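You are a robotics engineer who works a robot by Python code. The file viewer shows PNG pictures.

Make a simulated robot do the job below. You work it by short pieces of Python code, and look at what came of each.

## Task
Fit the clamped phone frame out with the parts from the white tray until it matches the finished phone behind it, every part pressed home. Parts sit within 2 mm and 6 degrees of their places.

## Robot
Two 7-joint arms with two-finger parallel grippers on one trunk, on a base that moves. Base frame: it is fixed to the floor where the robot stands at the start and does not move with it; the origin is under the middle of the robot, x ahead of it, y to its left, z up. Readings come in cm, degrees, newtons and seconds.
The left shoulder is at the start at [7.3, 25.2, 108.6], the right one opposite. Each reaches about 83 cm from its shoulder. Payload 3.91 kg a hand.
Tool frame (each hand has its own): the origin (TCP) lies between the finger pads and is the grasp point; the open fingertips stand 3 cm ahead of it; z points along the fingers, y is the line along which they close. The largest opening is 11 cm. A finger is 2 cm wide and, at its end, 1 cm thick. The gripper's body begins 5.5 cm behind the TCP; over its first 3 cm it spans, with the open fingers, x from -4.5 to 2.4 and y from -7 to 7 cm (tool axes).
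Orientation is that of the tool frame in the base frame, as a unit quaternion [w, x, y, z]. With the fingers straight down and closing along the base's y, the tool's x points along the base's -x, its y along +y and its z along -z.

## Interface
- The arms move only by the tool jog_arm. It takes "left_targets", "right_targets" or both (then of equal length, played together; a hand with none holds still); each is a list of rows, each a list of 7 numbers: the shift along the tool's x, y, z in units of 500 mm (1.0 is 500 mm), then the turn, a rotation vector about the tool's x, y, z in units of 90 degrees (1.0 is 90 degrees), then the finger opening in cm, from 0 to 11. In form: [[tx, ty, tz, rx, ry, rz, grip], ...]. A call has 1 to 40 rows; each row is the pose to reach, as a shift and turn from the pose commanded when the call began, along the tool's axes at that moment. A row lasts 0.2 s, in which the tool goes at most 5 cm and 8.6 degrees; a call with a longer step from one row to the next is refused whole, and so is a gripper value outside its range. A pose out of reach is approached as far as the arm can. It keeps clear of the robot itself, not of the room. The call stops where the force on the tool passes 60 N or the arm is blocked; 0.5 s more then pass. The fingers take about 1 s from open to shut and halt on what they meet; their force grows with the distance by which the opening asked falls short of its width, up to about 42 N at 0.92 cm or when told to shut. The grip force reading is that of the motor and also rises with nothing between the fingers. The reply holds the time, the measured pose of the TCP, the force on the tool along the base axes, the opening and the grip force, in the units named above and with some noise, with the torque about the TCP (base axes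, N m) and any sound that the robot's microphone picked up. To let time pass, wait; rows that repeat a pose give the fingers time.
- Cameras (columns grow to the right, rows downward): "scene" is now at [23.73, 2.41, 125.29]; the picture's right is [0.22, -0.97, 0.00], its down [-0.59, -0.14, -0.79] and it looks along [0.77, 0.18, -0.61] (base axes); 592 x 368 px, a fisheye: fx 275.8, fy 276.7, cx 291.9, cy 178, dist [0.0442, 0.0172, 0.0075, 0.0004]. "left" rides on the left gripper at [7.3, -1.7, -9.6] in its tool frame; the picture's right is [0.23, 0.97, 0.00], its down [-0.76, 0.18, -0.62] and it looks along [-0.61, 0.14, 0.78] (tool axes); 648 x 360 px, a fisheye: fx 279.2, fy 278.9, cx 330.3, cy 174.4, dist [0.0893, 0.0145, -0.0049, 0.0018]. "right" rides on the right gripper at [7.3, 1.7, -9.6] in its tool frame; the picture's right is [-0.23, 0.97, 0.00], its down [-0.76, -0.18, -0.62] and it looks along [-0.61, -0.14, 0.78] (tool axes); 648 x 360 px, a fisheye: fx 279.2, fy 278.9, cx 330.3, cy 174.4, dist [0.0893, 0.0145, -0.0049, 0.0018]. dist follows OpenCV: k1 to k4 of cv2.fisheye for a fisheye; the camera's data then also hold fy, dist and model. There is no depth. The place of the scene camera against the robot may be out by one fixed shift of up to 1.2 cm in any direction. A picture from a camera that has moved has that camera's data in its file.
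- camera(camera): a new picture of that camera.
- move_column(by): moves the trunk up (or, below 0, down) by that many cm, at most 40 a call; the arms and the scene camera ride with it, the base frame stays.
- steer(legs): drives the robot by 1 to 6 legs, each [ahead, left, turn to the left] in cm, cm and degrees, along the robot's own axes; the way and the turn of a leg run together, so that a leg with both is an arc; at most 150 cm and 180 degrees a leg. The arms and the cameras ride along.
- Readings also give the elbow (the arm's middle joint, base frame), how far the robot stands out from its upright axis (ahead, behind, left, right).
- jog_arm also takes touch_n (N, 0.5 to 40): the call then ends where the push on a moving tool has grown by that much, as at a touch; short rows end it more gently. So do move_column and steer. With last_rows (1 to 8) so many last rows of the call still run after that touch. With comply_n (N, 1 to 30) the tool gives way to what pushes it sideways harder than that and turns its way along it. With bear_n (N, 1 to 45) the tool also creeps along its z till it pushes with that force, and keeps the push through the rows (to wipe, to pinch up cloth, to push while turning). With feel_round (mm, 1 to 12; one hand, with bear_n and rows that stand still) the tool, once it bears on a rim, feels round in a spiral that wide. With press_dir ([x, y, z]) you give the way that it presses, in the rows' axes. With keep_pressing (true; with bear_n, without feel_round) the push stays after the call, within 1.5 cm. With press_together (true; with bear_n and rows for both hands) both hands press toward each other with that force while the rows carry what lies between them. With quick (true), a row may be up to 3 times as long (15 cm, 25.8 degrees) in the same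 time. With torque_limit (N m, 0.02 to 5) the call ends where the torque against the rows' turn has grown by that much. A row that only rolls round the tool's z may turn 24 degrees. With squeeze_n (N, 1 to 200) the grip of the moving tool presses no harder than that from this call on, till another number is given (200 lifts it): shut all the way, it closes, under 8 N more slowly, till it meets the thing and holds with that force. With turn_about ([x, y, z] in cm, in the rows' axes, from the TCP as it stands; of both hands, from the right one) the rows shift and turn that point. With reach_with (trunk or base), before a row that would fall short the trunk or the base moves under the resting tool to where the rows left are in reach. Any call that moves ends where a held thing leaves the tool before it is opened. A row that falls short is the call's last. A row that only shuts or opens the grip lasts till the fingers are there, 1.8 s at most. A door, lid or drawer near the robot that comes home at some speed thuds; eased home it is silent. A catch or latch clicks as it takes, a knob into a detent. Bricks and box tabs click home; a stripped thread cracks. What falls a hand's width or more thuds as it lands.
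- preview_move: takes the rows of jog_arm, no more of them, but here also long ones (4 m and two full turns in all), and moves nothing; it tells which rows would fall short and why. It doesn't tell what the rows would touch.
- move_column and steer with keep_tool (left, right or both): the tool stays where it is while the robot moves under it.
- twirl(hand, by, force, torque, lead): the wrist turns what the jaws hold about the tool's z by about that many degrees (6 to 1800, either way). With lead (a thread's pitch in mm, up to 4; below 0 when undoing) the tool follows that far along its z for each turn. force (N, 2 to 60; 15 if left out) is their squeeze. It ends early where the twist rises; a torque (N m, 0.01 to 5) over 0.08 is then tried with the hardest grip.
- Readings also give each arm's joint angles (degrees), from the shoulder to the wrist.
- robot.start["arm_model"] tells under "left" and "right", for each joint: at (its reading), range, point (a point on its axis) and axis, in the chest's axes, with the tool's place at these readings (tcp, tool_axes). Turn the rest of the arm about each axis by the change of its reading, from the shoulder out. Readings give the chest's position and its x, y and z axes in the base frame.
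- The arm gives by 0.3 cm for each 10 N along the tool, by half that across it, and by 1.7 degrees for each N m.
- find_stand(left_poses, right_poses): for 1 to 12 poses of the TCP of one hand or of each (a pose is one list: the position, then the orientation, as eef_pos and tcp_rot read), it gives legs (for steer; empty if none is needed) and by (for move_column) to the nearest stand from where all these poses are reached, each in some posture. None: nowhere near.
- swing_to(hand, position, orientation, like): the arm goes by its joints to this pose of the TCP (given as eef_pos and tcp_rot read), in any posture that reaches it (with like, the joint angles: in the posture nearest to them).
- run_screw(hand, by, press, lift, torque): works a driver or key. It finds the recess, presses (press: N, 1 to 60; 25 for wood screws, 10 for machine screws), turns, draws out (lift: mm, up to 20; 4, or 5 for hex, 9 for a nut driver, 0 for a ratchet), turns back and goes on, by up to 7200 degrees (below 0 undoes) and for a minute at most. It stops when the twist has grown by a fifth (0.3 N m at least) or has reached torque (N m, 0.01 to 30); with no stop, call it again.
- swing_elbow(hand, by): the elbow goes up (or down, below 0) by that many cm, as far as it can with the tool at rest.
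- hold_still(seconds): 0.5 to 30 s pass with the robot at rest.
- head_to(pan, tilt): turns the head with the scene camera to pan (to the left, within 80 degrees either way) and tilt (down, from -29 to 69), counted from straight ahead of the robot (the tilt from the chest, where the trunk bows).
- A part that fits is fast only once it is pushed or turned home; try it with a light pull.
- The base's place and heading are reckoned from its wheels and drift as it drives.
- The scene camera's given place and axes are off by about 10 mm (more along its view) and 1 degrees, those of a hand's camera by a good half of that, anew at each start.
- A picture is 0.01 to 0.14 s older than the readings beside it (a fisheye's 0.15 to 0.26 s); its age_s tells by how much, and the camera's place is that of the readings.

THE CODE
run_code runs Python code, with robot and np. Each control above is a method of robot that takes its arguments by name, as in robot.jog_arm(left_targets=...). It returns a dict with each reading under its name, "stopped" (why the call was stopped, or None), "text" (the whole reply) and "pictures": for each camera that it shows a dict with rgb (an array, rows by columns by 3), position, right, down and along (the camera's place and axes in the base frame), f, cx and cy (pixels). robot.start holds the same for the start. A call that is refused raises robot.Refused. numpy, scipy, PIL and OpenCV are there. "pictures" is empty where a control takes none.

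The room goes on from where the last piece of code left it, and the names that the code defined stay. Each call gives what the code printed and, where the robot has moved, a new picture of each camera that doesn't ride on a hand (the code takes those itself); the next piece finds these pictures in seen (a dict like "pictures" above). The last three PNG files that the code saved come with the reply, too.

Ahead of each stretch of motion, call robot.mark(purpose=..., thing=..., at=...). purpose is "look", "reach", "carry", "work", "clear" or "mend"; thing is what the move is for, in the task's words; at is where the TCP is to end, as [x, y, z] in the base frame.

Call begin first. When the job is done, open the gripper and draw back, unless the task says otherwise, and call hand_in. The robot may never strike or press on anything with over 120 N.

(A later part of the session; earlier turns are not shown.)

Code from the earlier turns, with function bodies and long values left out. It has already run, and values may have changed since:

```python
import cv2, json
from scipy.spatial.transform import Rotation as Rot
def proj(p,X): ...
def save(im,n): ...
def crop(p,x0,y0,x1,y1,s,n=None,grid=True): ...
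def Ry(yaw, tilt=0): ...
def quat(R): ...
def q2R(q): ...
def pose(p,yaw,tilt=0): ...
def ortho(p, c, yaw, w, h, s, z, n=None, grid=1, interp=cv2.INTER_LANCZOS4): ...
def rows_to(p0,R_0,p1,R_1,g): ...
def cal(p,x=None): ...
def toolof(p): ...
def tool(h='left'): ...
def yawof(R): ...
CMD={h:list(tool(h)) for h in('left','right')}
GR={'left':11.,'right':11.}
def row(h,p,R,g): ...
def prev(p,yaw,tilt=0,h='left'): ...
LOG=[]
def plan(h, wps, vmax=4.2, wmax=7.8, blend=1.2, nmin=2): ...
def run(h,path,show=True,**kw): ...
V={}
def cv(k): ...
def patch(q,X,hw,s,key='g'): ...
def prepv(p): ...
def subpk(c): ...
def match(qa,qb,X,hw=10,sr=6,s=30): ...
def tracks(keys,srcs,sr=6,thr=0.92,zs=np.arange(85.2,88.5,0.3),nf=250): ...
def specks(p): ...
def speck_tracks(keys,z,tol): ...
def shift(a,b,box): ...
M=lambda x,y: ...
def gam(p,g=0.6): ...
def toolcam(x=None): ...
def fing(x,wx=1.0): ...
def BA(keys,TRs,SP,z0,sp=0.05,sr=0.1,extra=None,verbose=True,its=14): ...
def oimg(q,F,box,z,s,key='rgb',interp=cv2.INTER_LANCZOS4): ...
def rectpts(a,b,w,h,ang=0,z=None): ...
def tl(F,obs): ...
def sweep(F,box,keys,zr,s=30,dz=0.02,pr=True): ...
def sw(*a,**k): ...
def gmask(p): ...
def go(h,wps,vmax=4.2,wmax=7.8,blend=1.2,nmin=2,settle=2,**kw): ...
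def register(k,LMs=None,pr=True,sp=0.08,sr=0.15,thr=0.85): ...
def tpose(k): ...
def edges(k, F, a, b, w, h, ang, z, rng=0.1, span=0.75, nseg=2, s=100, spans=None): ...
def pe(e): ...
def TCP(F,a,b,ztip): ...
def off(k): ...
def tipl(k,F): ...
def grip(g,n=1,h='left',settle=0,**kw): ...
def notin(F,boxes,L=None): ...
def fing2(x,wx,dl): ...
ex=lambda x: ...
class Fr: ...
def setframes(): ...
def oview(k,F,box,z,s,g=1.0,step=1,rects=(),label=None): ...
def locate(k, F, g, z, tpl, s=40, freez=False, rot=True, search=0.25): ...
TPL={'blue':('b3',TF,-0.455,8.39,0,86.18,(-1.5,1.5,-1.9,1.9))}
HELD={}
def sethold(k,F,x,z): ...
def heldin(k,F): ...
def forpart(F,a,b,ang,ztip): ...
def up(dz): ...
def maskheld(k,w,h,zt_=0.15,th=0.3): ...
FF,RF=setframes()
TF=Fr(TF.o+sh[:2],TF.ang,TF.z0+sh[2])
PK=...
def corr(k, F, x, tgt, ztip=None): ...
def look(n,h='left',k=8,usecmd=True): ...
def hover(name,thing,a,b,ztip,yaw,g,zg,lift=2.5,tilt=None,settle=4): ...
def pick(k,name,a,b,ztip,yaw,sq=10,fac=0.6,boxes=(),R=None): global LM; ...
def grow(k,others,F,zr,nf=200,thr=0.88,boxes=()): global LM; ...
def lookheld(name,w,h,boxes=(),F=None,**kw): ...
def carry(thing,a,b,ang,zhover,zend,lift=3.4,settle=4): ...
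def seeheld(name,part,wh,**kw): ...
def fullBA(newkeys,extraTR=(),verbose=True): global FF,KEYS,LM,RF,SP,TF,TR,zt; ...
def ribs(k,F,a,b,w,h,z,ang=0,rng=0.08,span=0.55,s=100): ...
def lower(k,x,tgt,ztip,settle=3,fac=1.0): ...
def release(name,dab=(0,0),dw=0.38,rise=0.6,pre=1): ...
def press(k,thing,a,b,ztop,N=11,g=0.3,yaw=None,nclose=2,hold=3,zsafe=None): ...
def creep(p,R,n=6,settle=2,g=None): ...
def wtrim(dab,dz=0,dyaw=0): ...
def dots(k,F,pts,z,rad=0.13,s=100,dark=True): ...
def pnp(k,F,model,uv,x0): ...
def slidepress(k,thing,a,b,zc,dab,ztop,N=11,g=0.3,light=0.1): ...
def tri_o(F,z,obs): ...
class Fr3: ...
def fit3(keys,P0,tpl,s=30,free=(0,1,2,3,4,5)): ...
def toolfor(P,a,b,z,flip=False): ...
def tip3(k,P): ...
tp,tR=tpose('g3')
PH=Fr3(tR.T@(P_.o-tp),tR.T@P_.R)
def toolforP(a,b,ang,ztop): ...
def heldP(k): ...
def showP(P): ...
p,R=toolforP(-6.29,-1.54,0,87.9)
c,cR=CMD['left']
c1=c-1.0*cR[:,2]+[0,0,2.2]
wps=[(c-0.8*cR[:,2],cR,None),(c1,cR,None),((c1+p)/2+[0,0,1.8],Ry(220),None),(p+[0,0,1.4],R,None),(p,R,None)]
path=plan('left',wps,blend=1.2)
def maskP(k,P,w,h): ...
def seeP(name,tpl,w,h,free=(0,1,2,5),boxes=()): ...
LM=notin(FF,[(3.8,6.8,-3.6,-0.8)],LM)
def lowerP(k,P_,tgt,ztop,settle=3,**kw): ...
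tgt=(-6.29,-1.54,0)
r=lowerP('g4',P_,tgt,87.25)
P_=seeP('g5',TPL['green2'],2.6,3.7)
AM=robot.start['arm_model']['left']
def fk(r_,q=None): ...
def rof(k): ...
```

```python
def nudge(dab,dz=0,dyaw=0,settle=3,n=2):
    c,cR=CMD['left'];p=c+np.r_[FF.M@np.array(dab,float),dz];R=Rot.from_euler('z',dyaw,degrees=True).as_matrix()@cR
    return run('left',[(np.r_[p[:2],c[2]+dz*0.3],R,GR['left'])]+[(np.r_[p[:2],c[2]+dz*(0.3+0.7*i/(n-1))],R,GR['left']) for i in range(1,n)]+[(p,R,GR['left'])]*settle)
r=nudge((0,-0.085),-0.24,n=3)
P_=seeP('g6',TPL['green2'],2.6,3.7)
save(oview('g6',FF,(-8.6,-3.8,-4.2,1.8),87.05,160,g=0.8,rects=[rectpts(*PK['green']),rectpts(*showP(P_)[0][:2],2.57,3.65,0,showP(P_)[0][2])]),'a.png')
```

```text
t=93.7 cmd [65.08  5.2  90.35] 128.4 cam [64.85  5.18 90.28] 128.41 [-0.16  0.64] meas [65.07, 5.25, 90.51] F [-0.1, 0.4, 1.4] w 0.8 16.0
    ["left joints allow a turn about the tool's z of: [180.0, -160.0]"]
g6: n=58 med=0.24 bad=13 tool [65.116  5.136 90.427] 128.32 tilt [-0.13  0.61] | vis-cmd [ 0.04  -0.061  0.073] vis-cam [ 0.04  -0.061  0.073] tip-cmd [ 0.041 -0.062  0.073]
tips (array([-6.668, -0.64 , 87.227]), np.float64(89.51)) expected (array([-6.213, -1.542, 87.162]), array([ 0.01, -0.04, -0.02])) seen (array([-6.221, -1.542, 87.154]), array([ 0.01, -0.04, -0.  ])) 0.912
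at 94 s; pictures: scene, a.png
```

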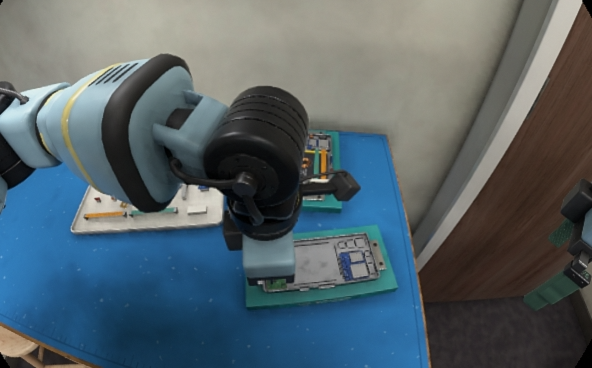

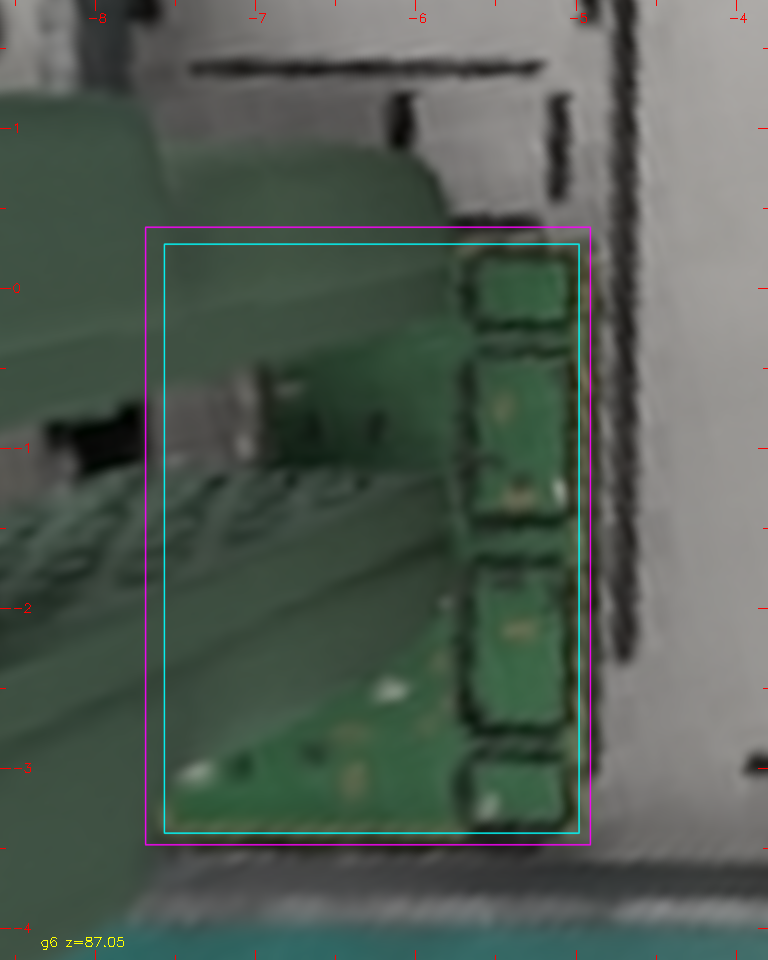

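```python
def lattice(dab,step=0.19):
    t,P,A_=fk(LOG[-1][5]);B_=np.array([(np.cross(A_[i],P[5]-P[i])*np.radians(step))[:2]@FF.M for i in(1,3)])
    c=min(((i,j) for i in range(-6,7) for j in range(-8,9)),key=lambda n:np.linalg.norm(np.array(n)@B_-dab)+0.004*(abs(n[0])+abs(n[1])))
    n=np.array(c,float);ncmd=n-0.12*np.sign(n);print('lattice',c,'gives',(n@B_).round(3),'wanted',np.round(dab,3));return ncmd@B_
d=lattice(np.array([-6.3+6.221,0.0]))
r=nudge(d,-0.13,n=3)
P_=seeP('g7',TPL['green2'],2.6,3.7)
save(oview('g7',FF,(-8.6,-3.8,-4.2,1.8),87.05,160,g=0.8,rects=[rectpts(*PK['green']),rectpts(*showP(P_)[0][:2],2.57,3.65,0,showP(P_)[0][2])]),'a.png')
```

```text
lattice (1, 1) gives [-0.11  -0.011] wanted [-0.079  0.   ]
t=95.0 cmd [65.01  5.27 90.22] 128.4 cam [65.01  5.26 90.42] 128.19 [-0.01  0.64] meas [64.96, 5.27, 90.34] F [0.3, 0.1, 4.0] w 0.81 15.6
    ["left joints allow a turn about the tool's z of: [180.0, -160.0]", 'heard: snap']
g7: n=56 med=0.26 bad=15 tool [65.046  5.213 90.348] 128.21 tilt [-0.01  0.61] | vis-cmd [ 0.038 -0.053  0.124] vis-cam [ 0.038 -0.053  0.124] tip-cmd [ 0.046 -0.054  0.124]
tips (array([-6.769, -0.641, 87.148]), np.float64(89.41)) expected (array([-6.316, -1.543, 87.083]), array([ 0.1 , -0.1 , -0.12])) seen (array([-6.323, -1.543, 87.077]), array([ 0.1, -0.1, -0.1])) 0.916
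at 95 s; pictures: scene, a.png
```

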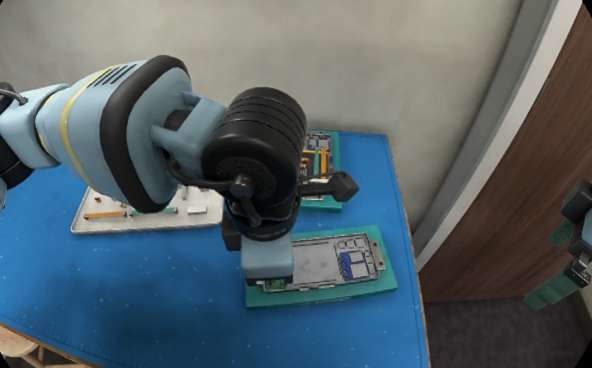

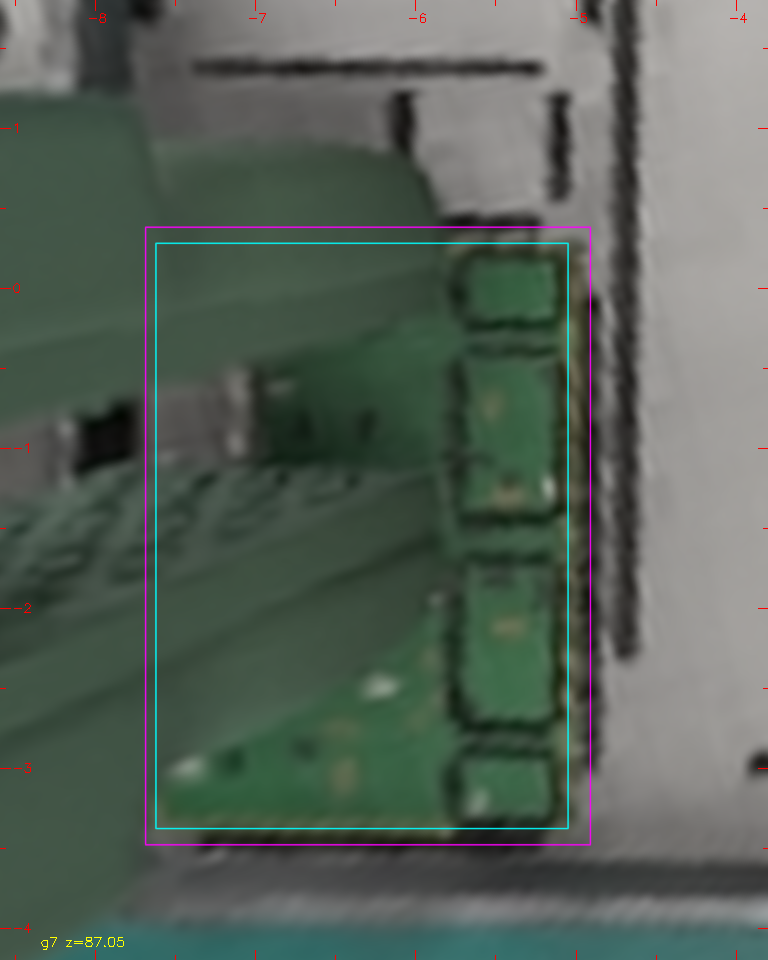

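```python
PG_final=showP(P_)
def letgo(thing,dw=0.5,rise=0.0):
    c,cR=CMD['left'];w=LOG[-1][5]['left_width']+dw;return [(c,cR,w)]*2
def hover(name,thing,a,b,ztip,yaw,g,zg,R=None,settle=4,open_first=None,p=None,via=None):
    p=TCP(TF,a,b,ztip) if p is None else p;R=Ry(yaw) if R is None else R
    c,cR=CMD['left'];top=TCP(FF,0,0,89.2)[2];pre=[]
    if open_first:
        robot.mark(purpose='clear',thing=open_first,at=[c[0],c[1],top]);w=LOG[-1][5]['left_width']+0.4
        pre=[(c+[0,0,0.05],cR,w)]*3;g0=GR['left'];GR['left']=w
    else: w=None
    wps=[(np.r_[c[:2],max(c[2]+0.3,top-0.3)],None,w)]+([((c+p)/2*[1,1,0]+[0,0,top],via,g)] if via is not None else [])+[(np.r_[p[:2],max(p[2]+0.3,top-0.8)],R,g),(p,R,g)]
    path=plan('left',wps,blend=1.5)
    if open_first:
        run('left',pre,show=False);CMD['left'][0]=pre[0][0]
    robot.mark(purpose='reach',thing=thing,at=TCP(TF,a,b,zg).round(1).tolist())
    r=run('left',path+[path[-1]]*settle)
    print(r['left_joint angles']);look(name);register(name);print(tipl(name,TF));return r
r=hover('m1','vibration motor',-1.05,4.75,86.7,40,1.6,85.45,open_first='green board')
crop(V['m1'],0,0,648,360,2.2,'a.png',grid=False)
def circ(a,b,r,z=None):
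    t=np.linspace(0,2*np.pi,40);P_=np.c_[a+r*np.cos(t),b+r*np.sin(t)];return P_ if z is None else np.c_[P_,np.full(40,z)]
save(np.hstack([oview(k,TF,(-2,0,3.2,5.2),85.62,190,rects=[circ(-1.05,4.23,0.4)]) for k in('m1','b1','B1','tr2s')]),'b.png')
```

```text
t=100.1 cmd [69.13 38.49 89.86] 40.0 cam [68.92 38.49 89.7 ] 39.92 [-0.12 -0.17] meas [68.85, 38.52, 89.77] F [0.7, 0.0, 0.3] w 1.52 0.0
    ["left joints allow a turn about the tool's z of: [40.0, -300.0]"]
[120.0, 48.0, -90.2, 81.6, -90.0, 89.6, -132.6]
m1: n=52 med=0.36 bad=14 tool [68.941 38.486 89.726] 39.87 tilt [-0.06 -0.15] | vis-cmd [-0.186 -0.001 -0.135] vis-cam [-0.186 -0.001 -0.135] tip-cmd [-0.189 -0.009 -0.135]
(array([-1.165,  4.6  , 86.565]), np.float64(-0.13))
at 100 s; pictures: scene, a.png, b.png
```

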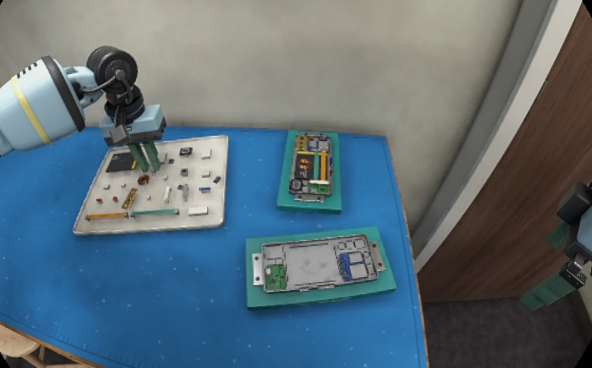

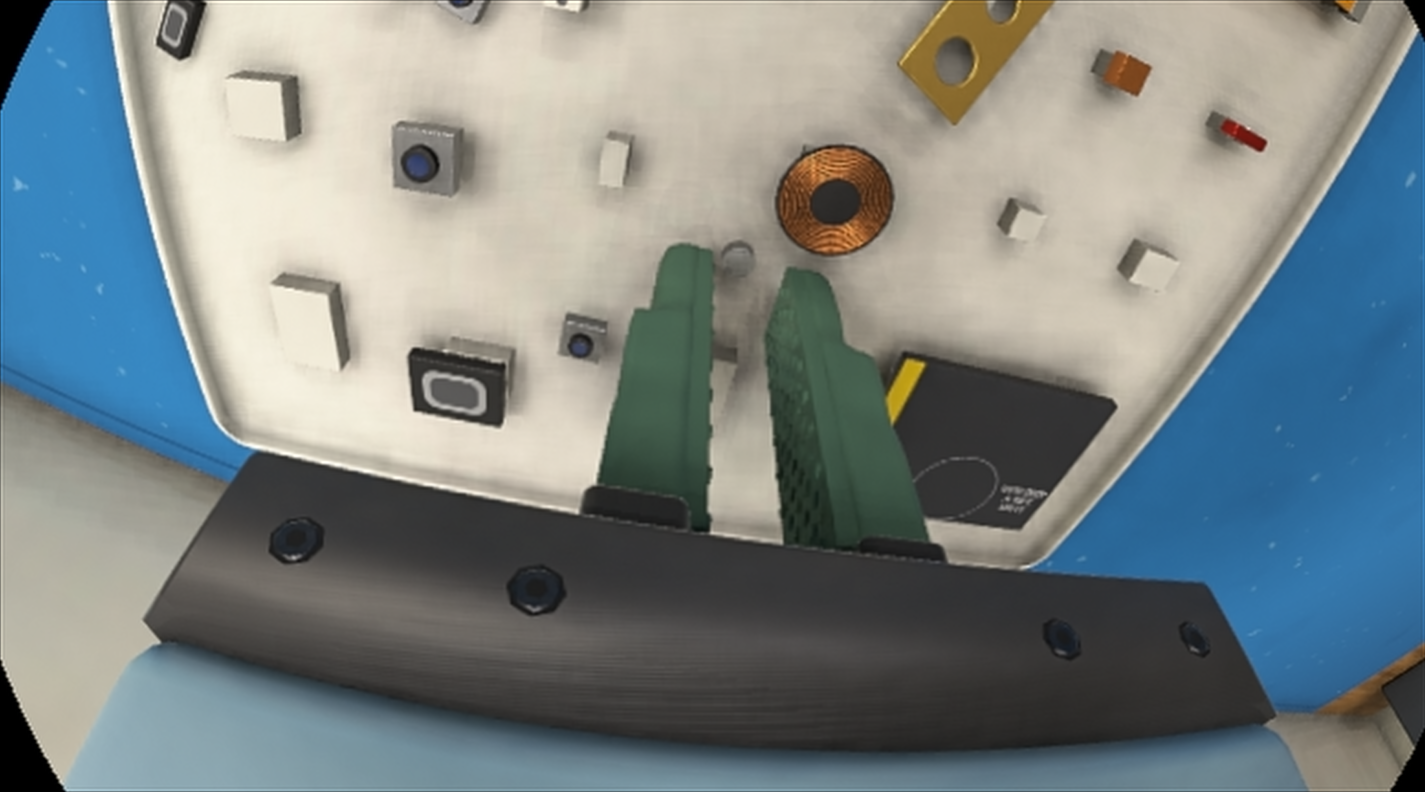

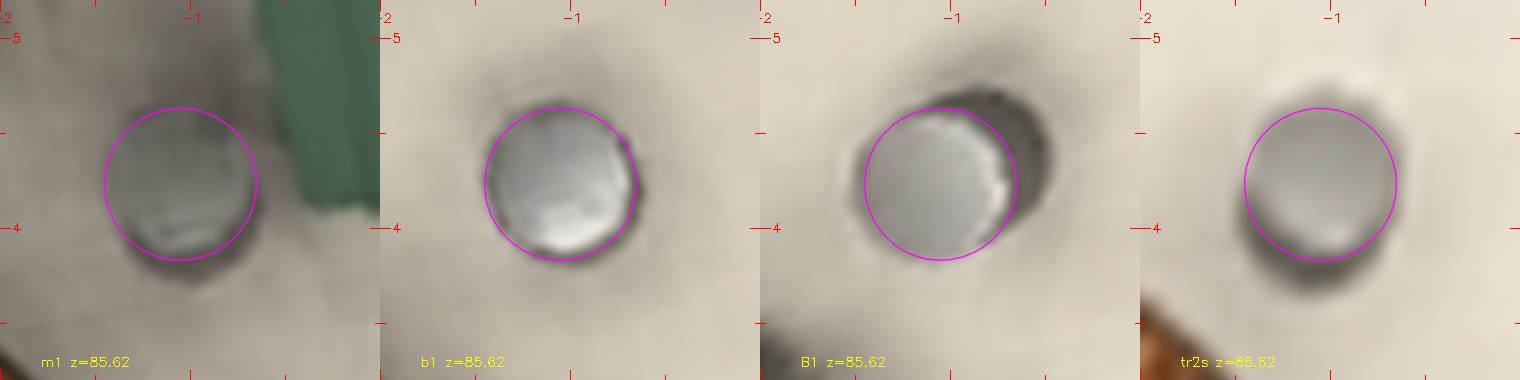

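```python
def pick(k,name,a,b,ztip,yaw,sq=10,boxes=(),R=None,facxy=0.65,facz=0.85):
    global LM
    d,dy=off(k);p=TCP(TF,a,b,ztip)-d*[facxy,facxy,facz];R=Ry(yaw-0.6*dy) if R is None else R;g=GR['left']
    path=plan('left',[(np.r_[p[:2],(CMD['left'][0][2]+p[2])/2+0.2],R,None),(p,R,None)],vmax=0.7,blend=1.0)
    r=run('left',path+[(p,R,g)]+[(p,R,0)]*3,squeeze_n=sq)
    LM=notin(TF,boxes,LM)
    look(name);register(name);print(tipl(name,TF));return r
grow('m1',['b1','B1','tr1','tr2s','s1'],TF,(85.1,87),boxes=[(-1.8,-0.3,3.5,5),(9,12.2,0.8,3.9),(-13,-8.8,-0.6,4.4),(1.2,4.5,2.7,8.5),(-2.7,1.6,5.8,11)])
r=pick('m1','m2',-1.045,4.74,85.46,40,boxes=[(-1.8,-0.3,3.5,5)])
tl_=tipl('m2',TF)[0];sethold('m2',TF,(tl_[0],4.24,0),85.67)
save(np.hstack([oview('m2',TF,(-2.5,0.5,3,6),85.67,220,g=0.7,rects=[circ(tl_[0],4.24,0.4)])]),'b.png')
```

```text
grown 36
t=102.2 cmd [69.25 38.48 88.74] 40.1 cam [69.19 38.47 88.69] 39.89 [-0.12 -0.17] meas [69.17, 38.45, 88.67] F [0.8, 0.9, 0.2] w 0.68 27.7
    ["left joints allow a turn about the tool's z of: [40.0, -300.0]"]
m2: n=77 med=0.39 bad=23 tool [69.178 38.447 88.698] 39.9 tilt [-0.07 -0.13] | vis-cmd [-0.067 -0.036 -0.038] vis-cam [-0.067 -0.036 -0.038] tip-cmd [-0.071 -0.042 -0.038]
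(array([-0.983,  4.756, 85.537]), np.float64(-0.1))
in hand [ 0.516 -0.001  2.868] -89.9
at 102 s; pictures: scene, b.png
```

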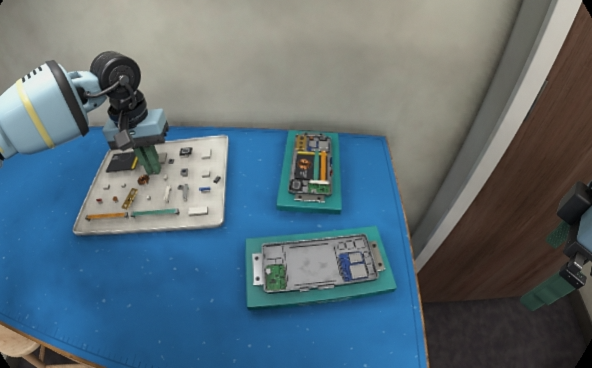

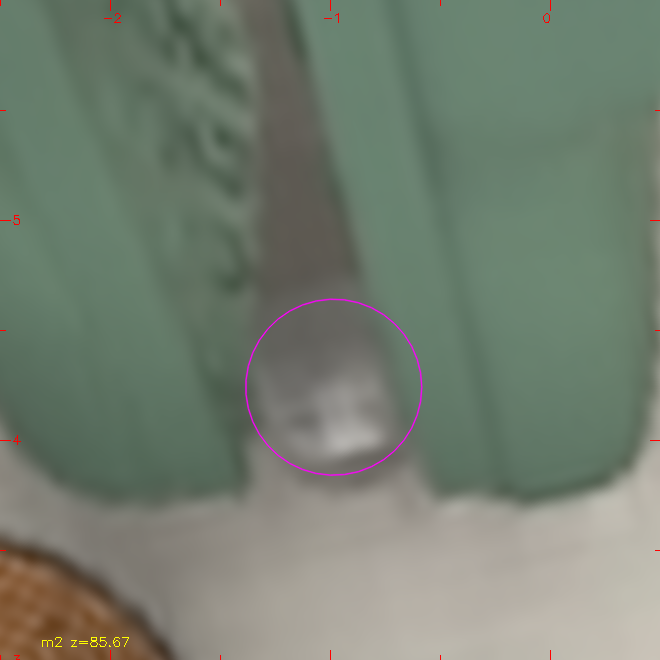

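```python
HELD['p'][0]-=0.06
tgt=(-5.616,0.887,0)
LM=notin(FF,[(-7.6,-5.0,-3.4,0.3)],LM)
r=carry('vibration motor',*tgt,87.6,87.2)
lookheld('m3',0.8,0.8);hp_,ha=heldin('m3',FF);print(tipl('m3',FF),hp_)
save(np.hstack([oview('m3',FF,(-7,-4.2,-0.5,2.5),hp_[2],260,g=0.8,rects=[circ(hp_[0],hp_[1],0.4),circ(hp_[0],hp_[1],0.4,hp_[2]-0.38),rectpts(*PK['mot'],0,87.02)])]),'b.png')
crop(V['m3'],0,0,648,360,2.2,'a.png',grid=False)
```

```text
t=105.5 cmd [67.31  5.59 90.8 ] 38.7 cam [67.07  5.44 90.79] 38.92 [0.07 0.16] meas [67.11, 5.41, 90.74] F [0.5, -0.6, -1.1] w 0.68 27.5
    ["left joints allow a turn about the tool's z of: [90.0, -250.0]"]
[121.3, 22.5, -89.6, 111.6, -89.1, 90.5, -78.1]
m3: n=103 med=0.20 bad=5 tool [67.132  5.44  90.782] 39.03 tilt [0.  0.2] | vis-cmd [-0.182 -0.151 -0.017] vis-cam [-0.182 -0.151 -0.017] tip-cmd [-0.182 -0.141 -0.017]
(array([-5.621,  1.114, 87.583]), np.float64(0.22)) [-5.61750339  0.65676792 87.71316583]
at 106 s; pictures: scene, b.png, a.png
```

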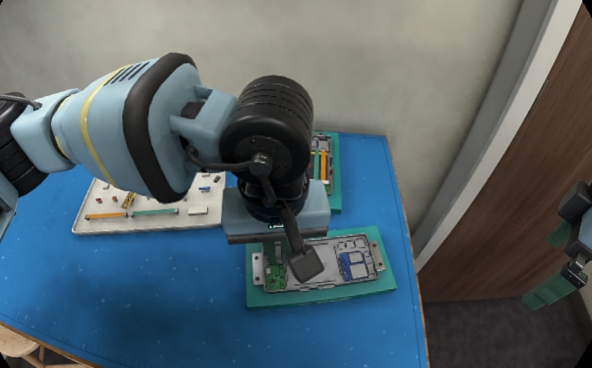

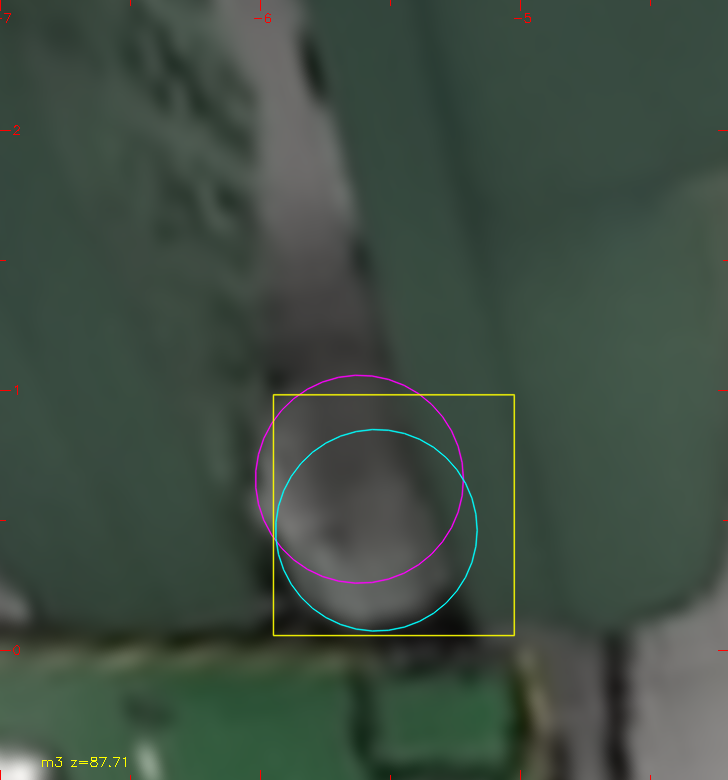

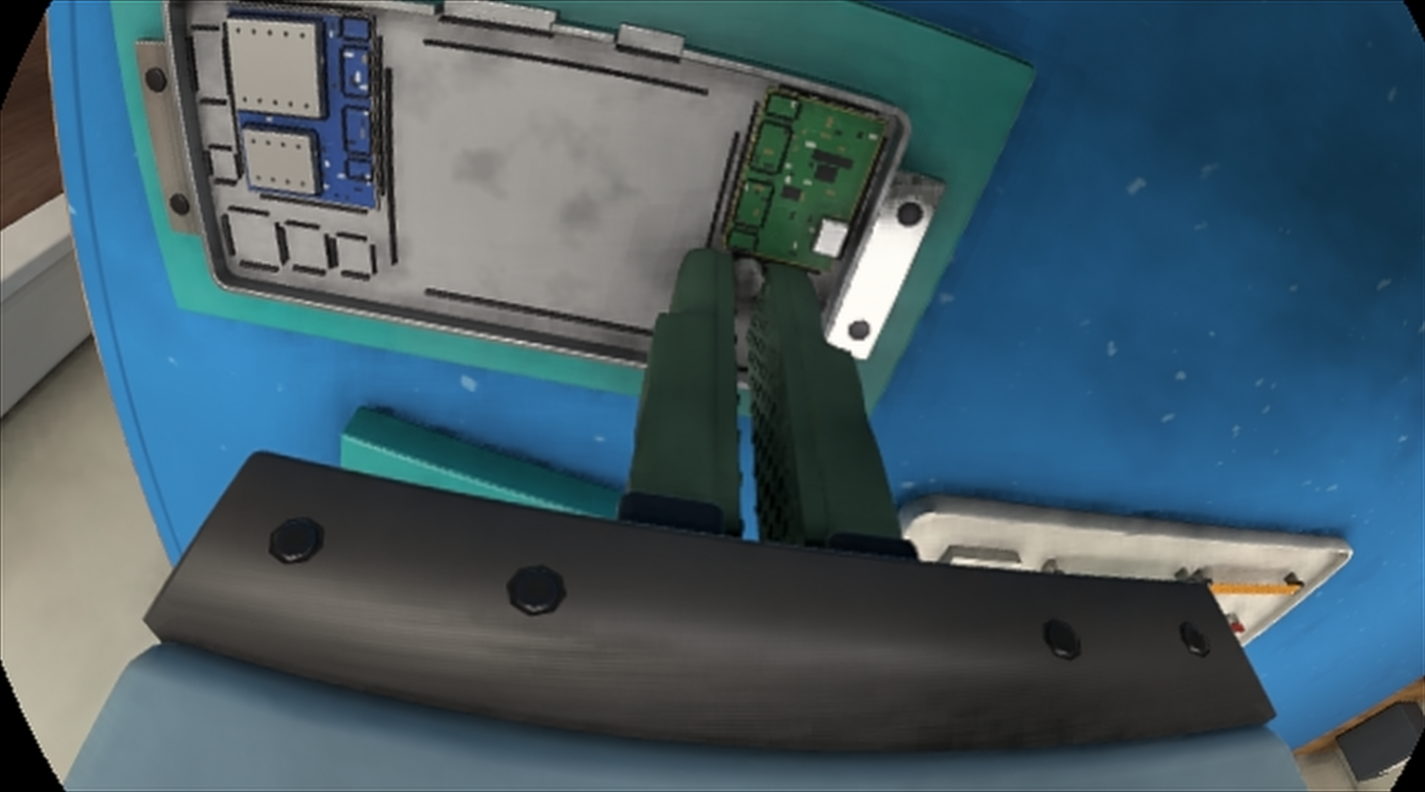

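```python
print('big shield',locate('m3',FF,(5.27,-2.16,0),87.31,TPL['shB']),'small',locate('m3',FF,(5.37,0,0),87.31,TPL['shS']),'green',locate('m3',FF,(-6.32,-1.54,0),87.07,TPL['green']))
save(np.hstack([oview('m3',FF,(2.6,7.3,-3.9,1.2),87.31,160,g=0.8),oview('m3',FF,(-8.3,-4.3,-3.9,1.2),87.11,160,g=0.8)]),'a.png')
HELD['p'][0]-=0.03
r=nudge((0.0,0.16),-0.21,n=3)
lookheld('m4',0.8,0.8);hp_,ha=heldin('m4',FF);print(tipl('m4',FF),hp_)
save(np.hstack([oview('m4',FF,(-7,-4.2,-0.5,2.5),hp_[2],260,g=0.7,rects=[circ(hp_[0],hp_[1],0.4),circ(hp_[0],hp_[1],0.4,hp_[2]-0.38),rectpts(*PK['mot'],0,87.02)])]),'b.png')
```

```text
big shield (array([ 5.326, -2.137,  0.304, 87.31 ]), np.float32(0.975)) small (array([ 5.405,  0.037,  0.513, 87.31 ]), np.float32(0.974)) green (array([-6.317, -1.536, -0.379, 87.07 ]), np.float32(0.944))
t=106.8 cmd [67.44  5.69 90.59] 38.7 cam [67.18  5.63 90.59] 38.95 [0.12 0.1 ] meas [67.27, 5.64, 90.53] F [-0.3, 0.3, 0.1] w 0.68 27.2
    ["left joints allow a turn about the tool's z of: [90.0, -250.0]"]
m4: n=105 med=0.23 bad=4 tool [67.302  5.564 90.576] 39.04 tilt [-0.01  0.18] | vis-cmd [-0.136 -0.128 -0.014] vis-cam [-0.136 -0.128 -0.014] tip-cmd [-0.137 -0.118 -0.014]
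(array([-5.61 ,  1.323, 87.376]), np.float64(0.23)) [-5.60661447  0.89590676 87.50696473]
at 107 s; pictures: scene, a.png, b.png
```

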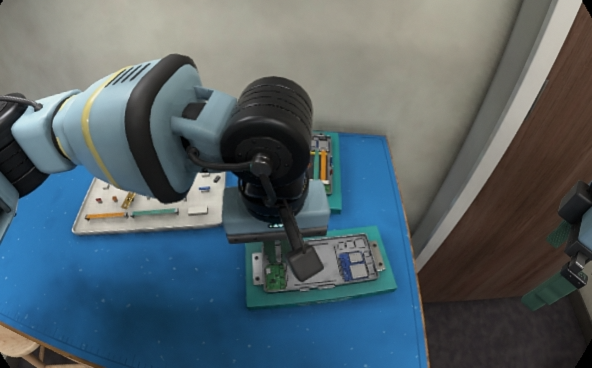

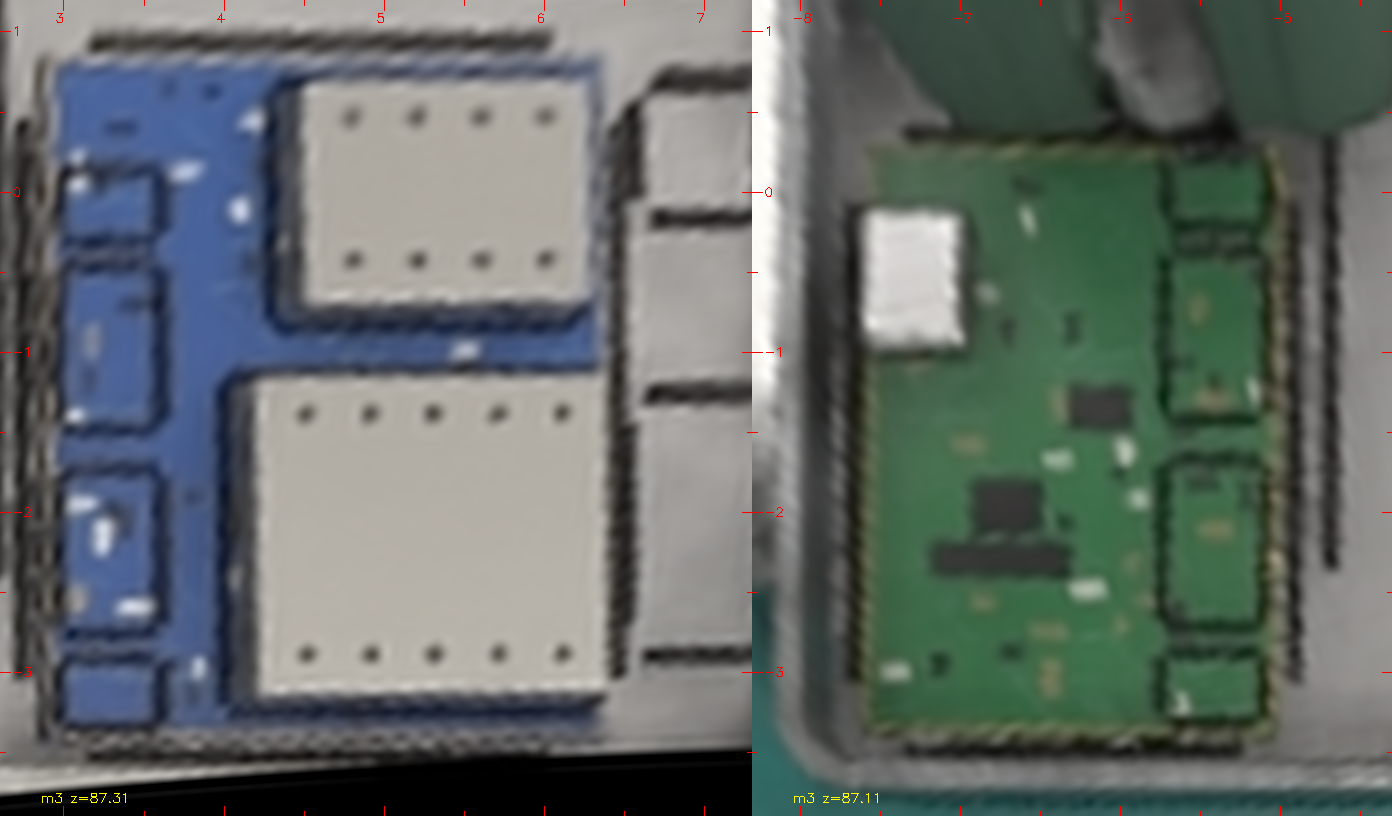

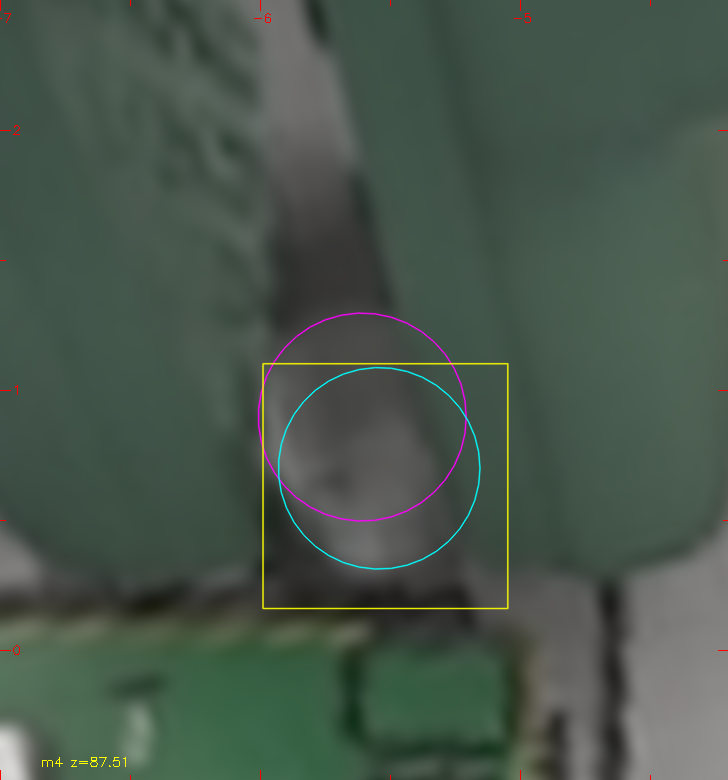

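```python
def seat(thing,dz,dab=(0,0),hold=3):
    c,cR=CMD['left'];p=c+np.r_[FF.M@np.array(dab,float),dz];robot.mark(purpose='work',thing=thing,at=p.round(1).tolist())
    n=max(3,int(np.ceil(abs(dz)/0.13)));g=GR['left']
    r=run('left',[(np.r_[p[:2],c[2]+dz*i/n],cR,g) for i in range(1,n+1)]+[(p,cR,g)]*hold);print('mean force',r.get('left_mean force'));return r
r=seat('vibration motor',-0.38)
lookheld('m5',0.8,0.8,sp=0.15);hp_,ha=heldin('m5',FF);print(tipl('m5',FF),hp_)
save(np.hstack([oview('m5',FF,(-7,-4.2,-0.5,2.5),87.33,260,g=0.7,rects=[circ(hp_[0],hp_[1],0.4),circ(hp_[0],hp_[1],0.4,86.95),rectpts(*PK['mot'],0,87.02)])]),'b.png')
```

```text
t=108.1 cmd [67.44  5.69 90.21] 38.7 cam [67.24  5.74 90.34] 38.94 [0.17 0.13] meas [67.31, 5.71, 90.45] F [-1.3, 1.0, 4.3] w 0.68 27.5
    ["left joints allow a turn about the tool's z of: [90.0, -250.0]"]
mean force [-0.52, 0.62, 4.5]
m5: n=105 med=0.25 bad=10 tool [67.36   5.679 90.372] 39.03 tilt [0.04 0.18] | vis-cmd [-0.078 -0.012  0.163] vis-cam [-0.078 -0.012  0.163] tip-cmd [-0.076 -0.003  0.163]
(array([-5.662,  1.443, 87.173]), np.float64(0.22)) [-5.65871385  1.01591439 87.30313636]
at 108 s; pictures: scene, b.png
```

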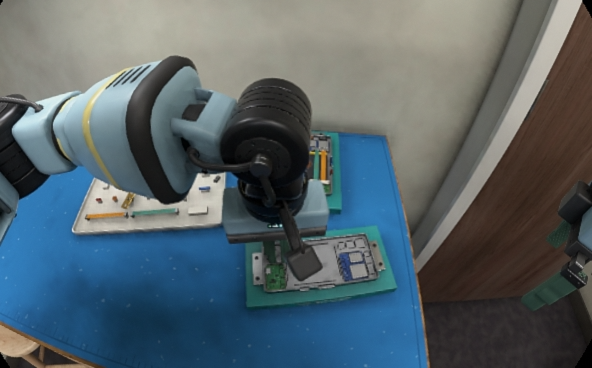

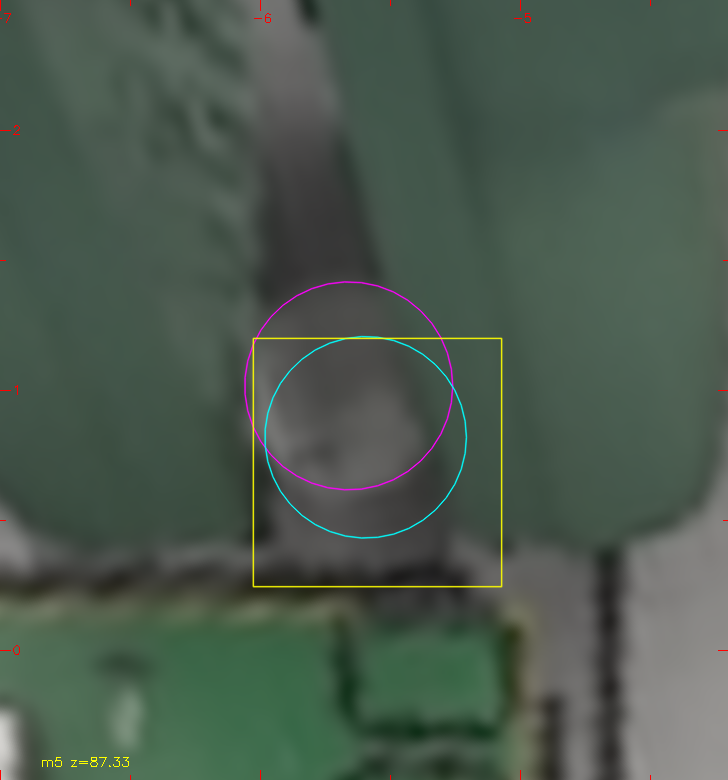

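```python
d=lattice(np.array([-5.616-hp_[0],0.887-hp_[1]]))*1.15
c,cR=CMD['left'];p=c+np.r_[FF.M@d,0]
r=run('left',[(c+[0,0,0.08],cR,0),(p+[0,0,0.08],cR,0),(p+[0,0,0.08],cR,0),(p+[0,0,0.05],cR,0),(p-[0,0,0.05],cR,0)]+[(p-[0,0,0.1],cR,0)]*4)
lookheld('m6',0.8,0.8,sp=0.15);hp_,ha=heldin('m6',FF);print(tipl('m6',FF),hp_)
save(np.hstack([oview('m6',FF,(-7,-4.2,-0.5,2.5),87.33,260,g=0.7,rects=[circ(hp_[0],hp_[1],0.4),circ(hp_[0],hp_[1],0.4,86.95),rectpts(*PK['mot'],0,87.02)])]),'b.png')
```

```text
lattice (0, 1) gives [-0.01  -0.102] wanted [ 0.043 -0.129]
t=110.0 cmd [67.35  5.63 90.11] 38.7 cam [67.24  5.73 90.34] 38.95 [0.1 0.2] meas [67.31, 5.71, 90.45] F [-1.7, 2.7, 7.9] w 0.68 27.8
    ["left joints allow a turn about the tool's z of: [90.0, -250.0]"]
m6: n=108 med=0.25 bad=9 tool [67.363  5.674 90.371] 39.04 tilt [-0.01  0.26] | vis-cmd [0.011 0.039 0.261] vis-cam [0.011 0.039 0.261] tip-cmd [0.01  0.052 0.261]
(array([-5.661,  1.441, 87.171]), np.float64(0.24)) [-5.65724473  1.01451428 87.30140481]
at 110 s; pictures: scene, b.png
```

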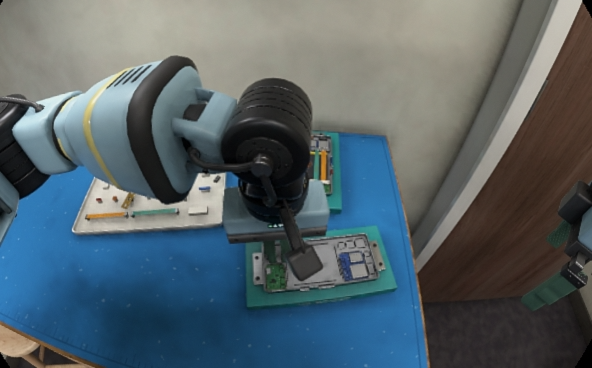

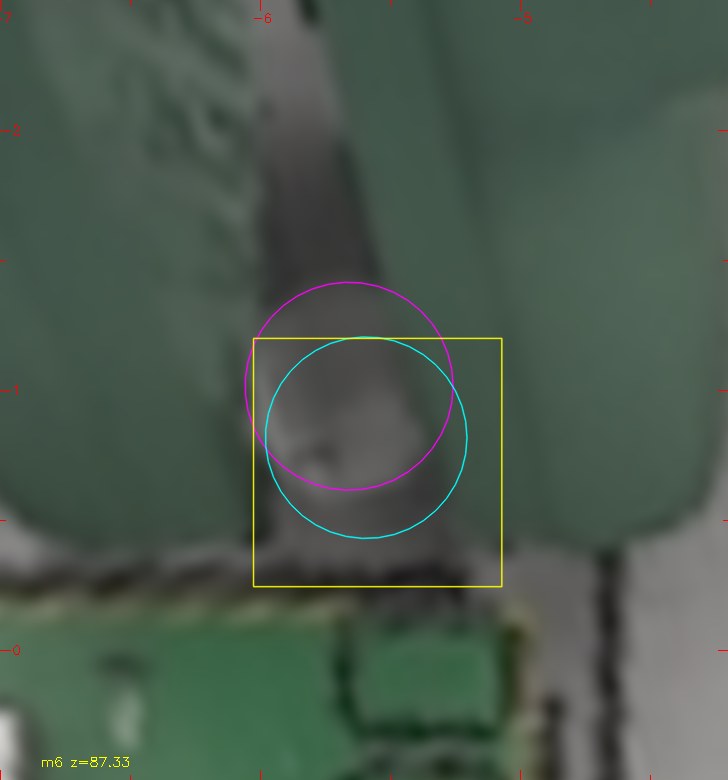

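```python
robot.mark(purpose='mend',thing='vibration motor',at=(CMD['left'][0]+[0,0,0.35]).round(1).tolist())
c,cR=CMD['left'];p=c+np.r_[FF.M@np.array([0.03,-0.03]),0.36]
r=run('left',[(c+[0,0,0.25],cR,0)]+[(p,cR,0)]*4)
lookheld('m7',0.8,0.8,sp=0.1);hp_,ha=heldin('m7',FF);print(tipl('m7',FF),hp_)
save(np.hstack([oview('m7',FF,(-7,-4.2,-0.5,2.5),hp_[2],260,g=0.7,rects=[circ(hp_[0],hp_[1],0.4),circ(hp_[0],hp_[1],0.4,hp_[2]-0.38),rectpts(*PK['mot'],0,87.02)])]+[crop(gam(V[k]),325,105,357,148.35,18)[:780] for k in('m7',)]),'b.png')
save(np.hstack([crop(gam(V[k]),325,105,357,150,12) for k in('m2','m4','m6','m7')]),'a.png')
```

```text
t=111.1 cmd [67.35  5.59 90.47] 38.7 cam [67.34  5.68 90.47] 38.95 [0.15 0.14] meas [67.31, 5.68, 90.38] F [-0.7, -0.1, 0.1] w 0.68 27.9
    ["left joints allow a turn about the tool's z of: [90.0, -250.0]"]
m7: n=108 med=0.24 bad=9 tool [67.428  5.589 90.374] 39.03 tilt [0.   0.19] | vis-cmd [ 0.08  -0.003 -0.096] vis-cam [ 0.08  -0.003 -0.096] tip-cmd [ 0.08   0.007 -0.096]
(array([-5.551,  1.437, 87.174]), np.float64(0.22)) [-5.54776576  1.01042787 87.30508279]
at 111 s; pictures: scene, b.png, a.png
```

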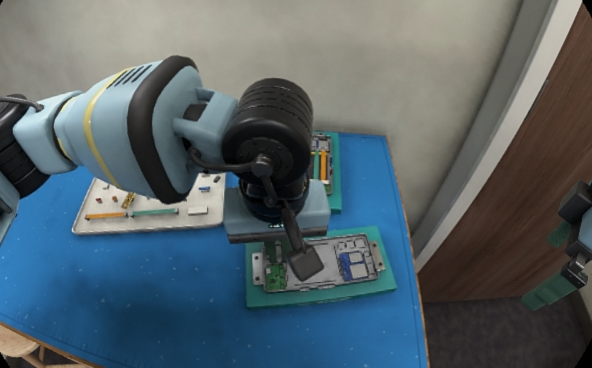

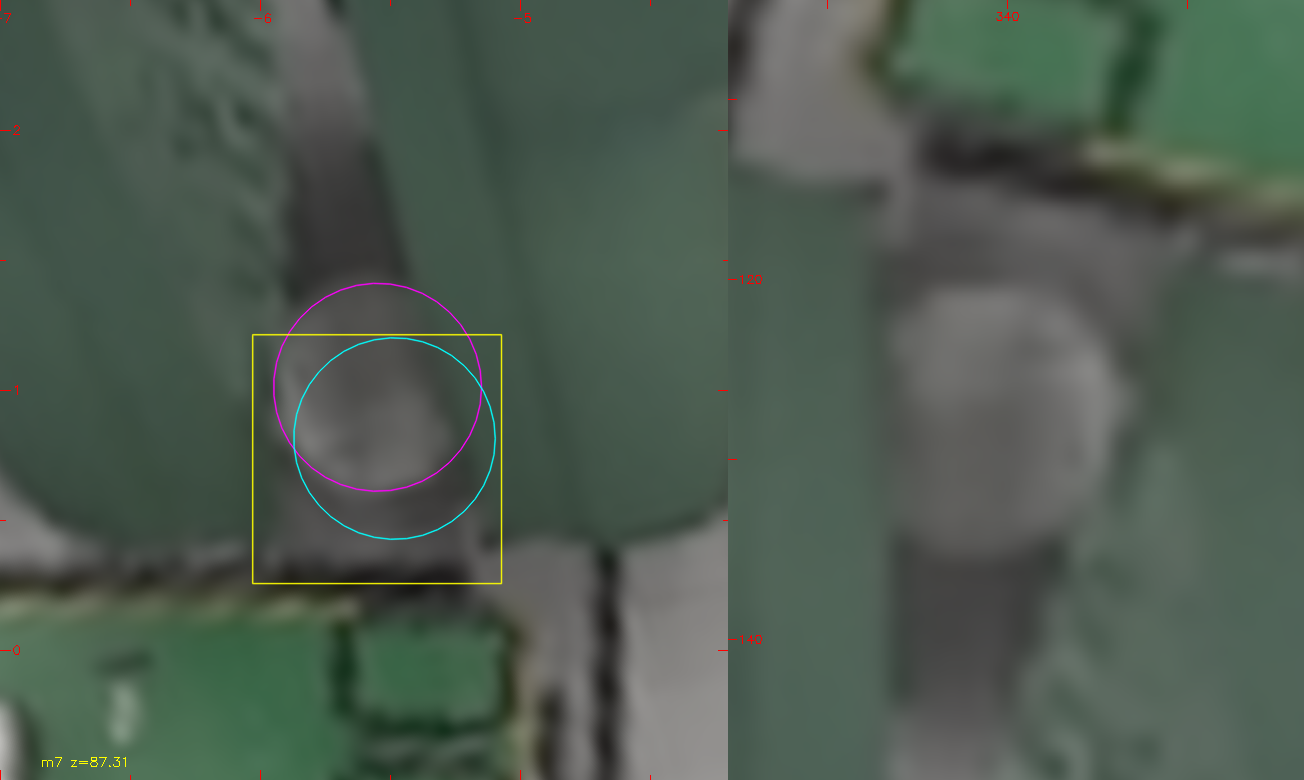

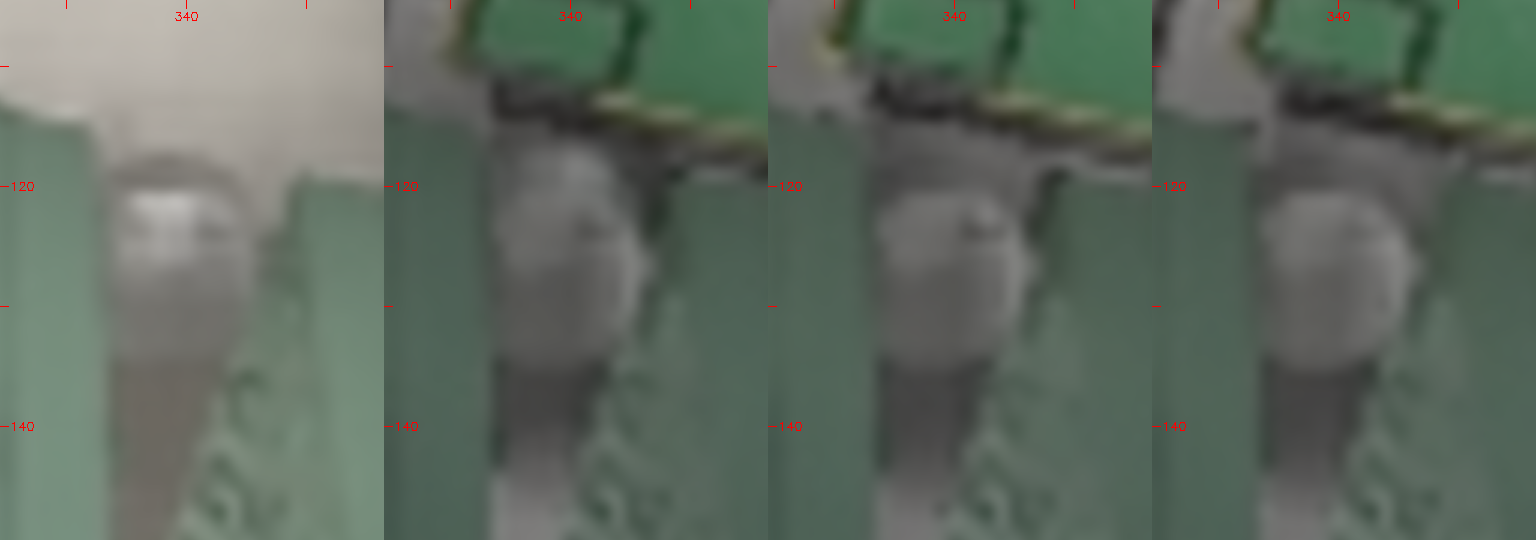

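```python
d=lattice(np.array([-0.07,-0.085]))
r=nudge(d,0.05,n=2)
lookheld('m8',0.8,0.8,sp=0.1);hp_,ha=heldin('m8',FF);print(tipl('m8',FF),hp_)
if np.hypot(hp_[0]+5.616,hp_[1]-0.92)<0.08:
    r=release('m9',pre=0,rise=0.6,dw=0.5);register('m9',notin(FF,[(-6.3,-4.9,0.2,1.6)]));print(tipl('m9',FF))
    save(np.hstack([oview('m9',FF,(-7,-4.2,-0.5,2.5),87.32,260,g=0.7,rects=[circ(-5.616,0.887,0.4),circ(-5.616,0.887,0.4,86.95),rectpts(*PK['mot'],0,87.02)])]),'b.png')
```

```text
lattice (0, 1) gives [-0.01  -0.102] wanted [-0.07  -0.085]
t=112.2 cmd [67.27  5.54 90.52] 38.7 cam [67.34  5.49 90.49] 38.98 [0.11 0.12] meas [67.29, 5.61, 90.38] F [-0.2, 0.2, 0.5] w 0.68 27.4
    ["left joints allow a turn about the tool's z of: [90.0, -250.0]"]
m8: n=110 med=0.26 bad=5 tool [67.336  5.537 90.479] 39.02 tilt [0.02 0.18] | vis-cmd [ 0.064 -0.006 -0.041] vis-cam [ 0.064 -0.006 -0.041] tip-cmd [ 0.065  0.003 -0.041]
(array([-5.567,  1.334, 87.279]), np.float64(0.21)) [-5.56333536  0.90694287 87.40983725]
t=114.4 cmd [67.27  5.54 91.12] 38.7 cam [67.16  5.46 91.03] 38.49 [0.06 0.15] meas [67.2, 5.47, 91.11] F [1.0, 0.3, -0.6] w 1.14 0.1
    ["left joints allow a turn about the tool's z of: [90.0, -250.0]"]
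m9: n=113 med=0.24 bad=9 tool [67.204  5.452 91.075] 38.54 tilt [0.01 0.2 ] | vis-cmd [-0.068 -0.091 -0.044] vis-cam [-0.068 -0.091 -0.044] tip-cmd [-0.068 -0.081 -0.044]
(array([-5.585,  1.177, 87.876]), np.float64(-0.27))
at 114 s; pictures: scene, b.png
```

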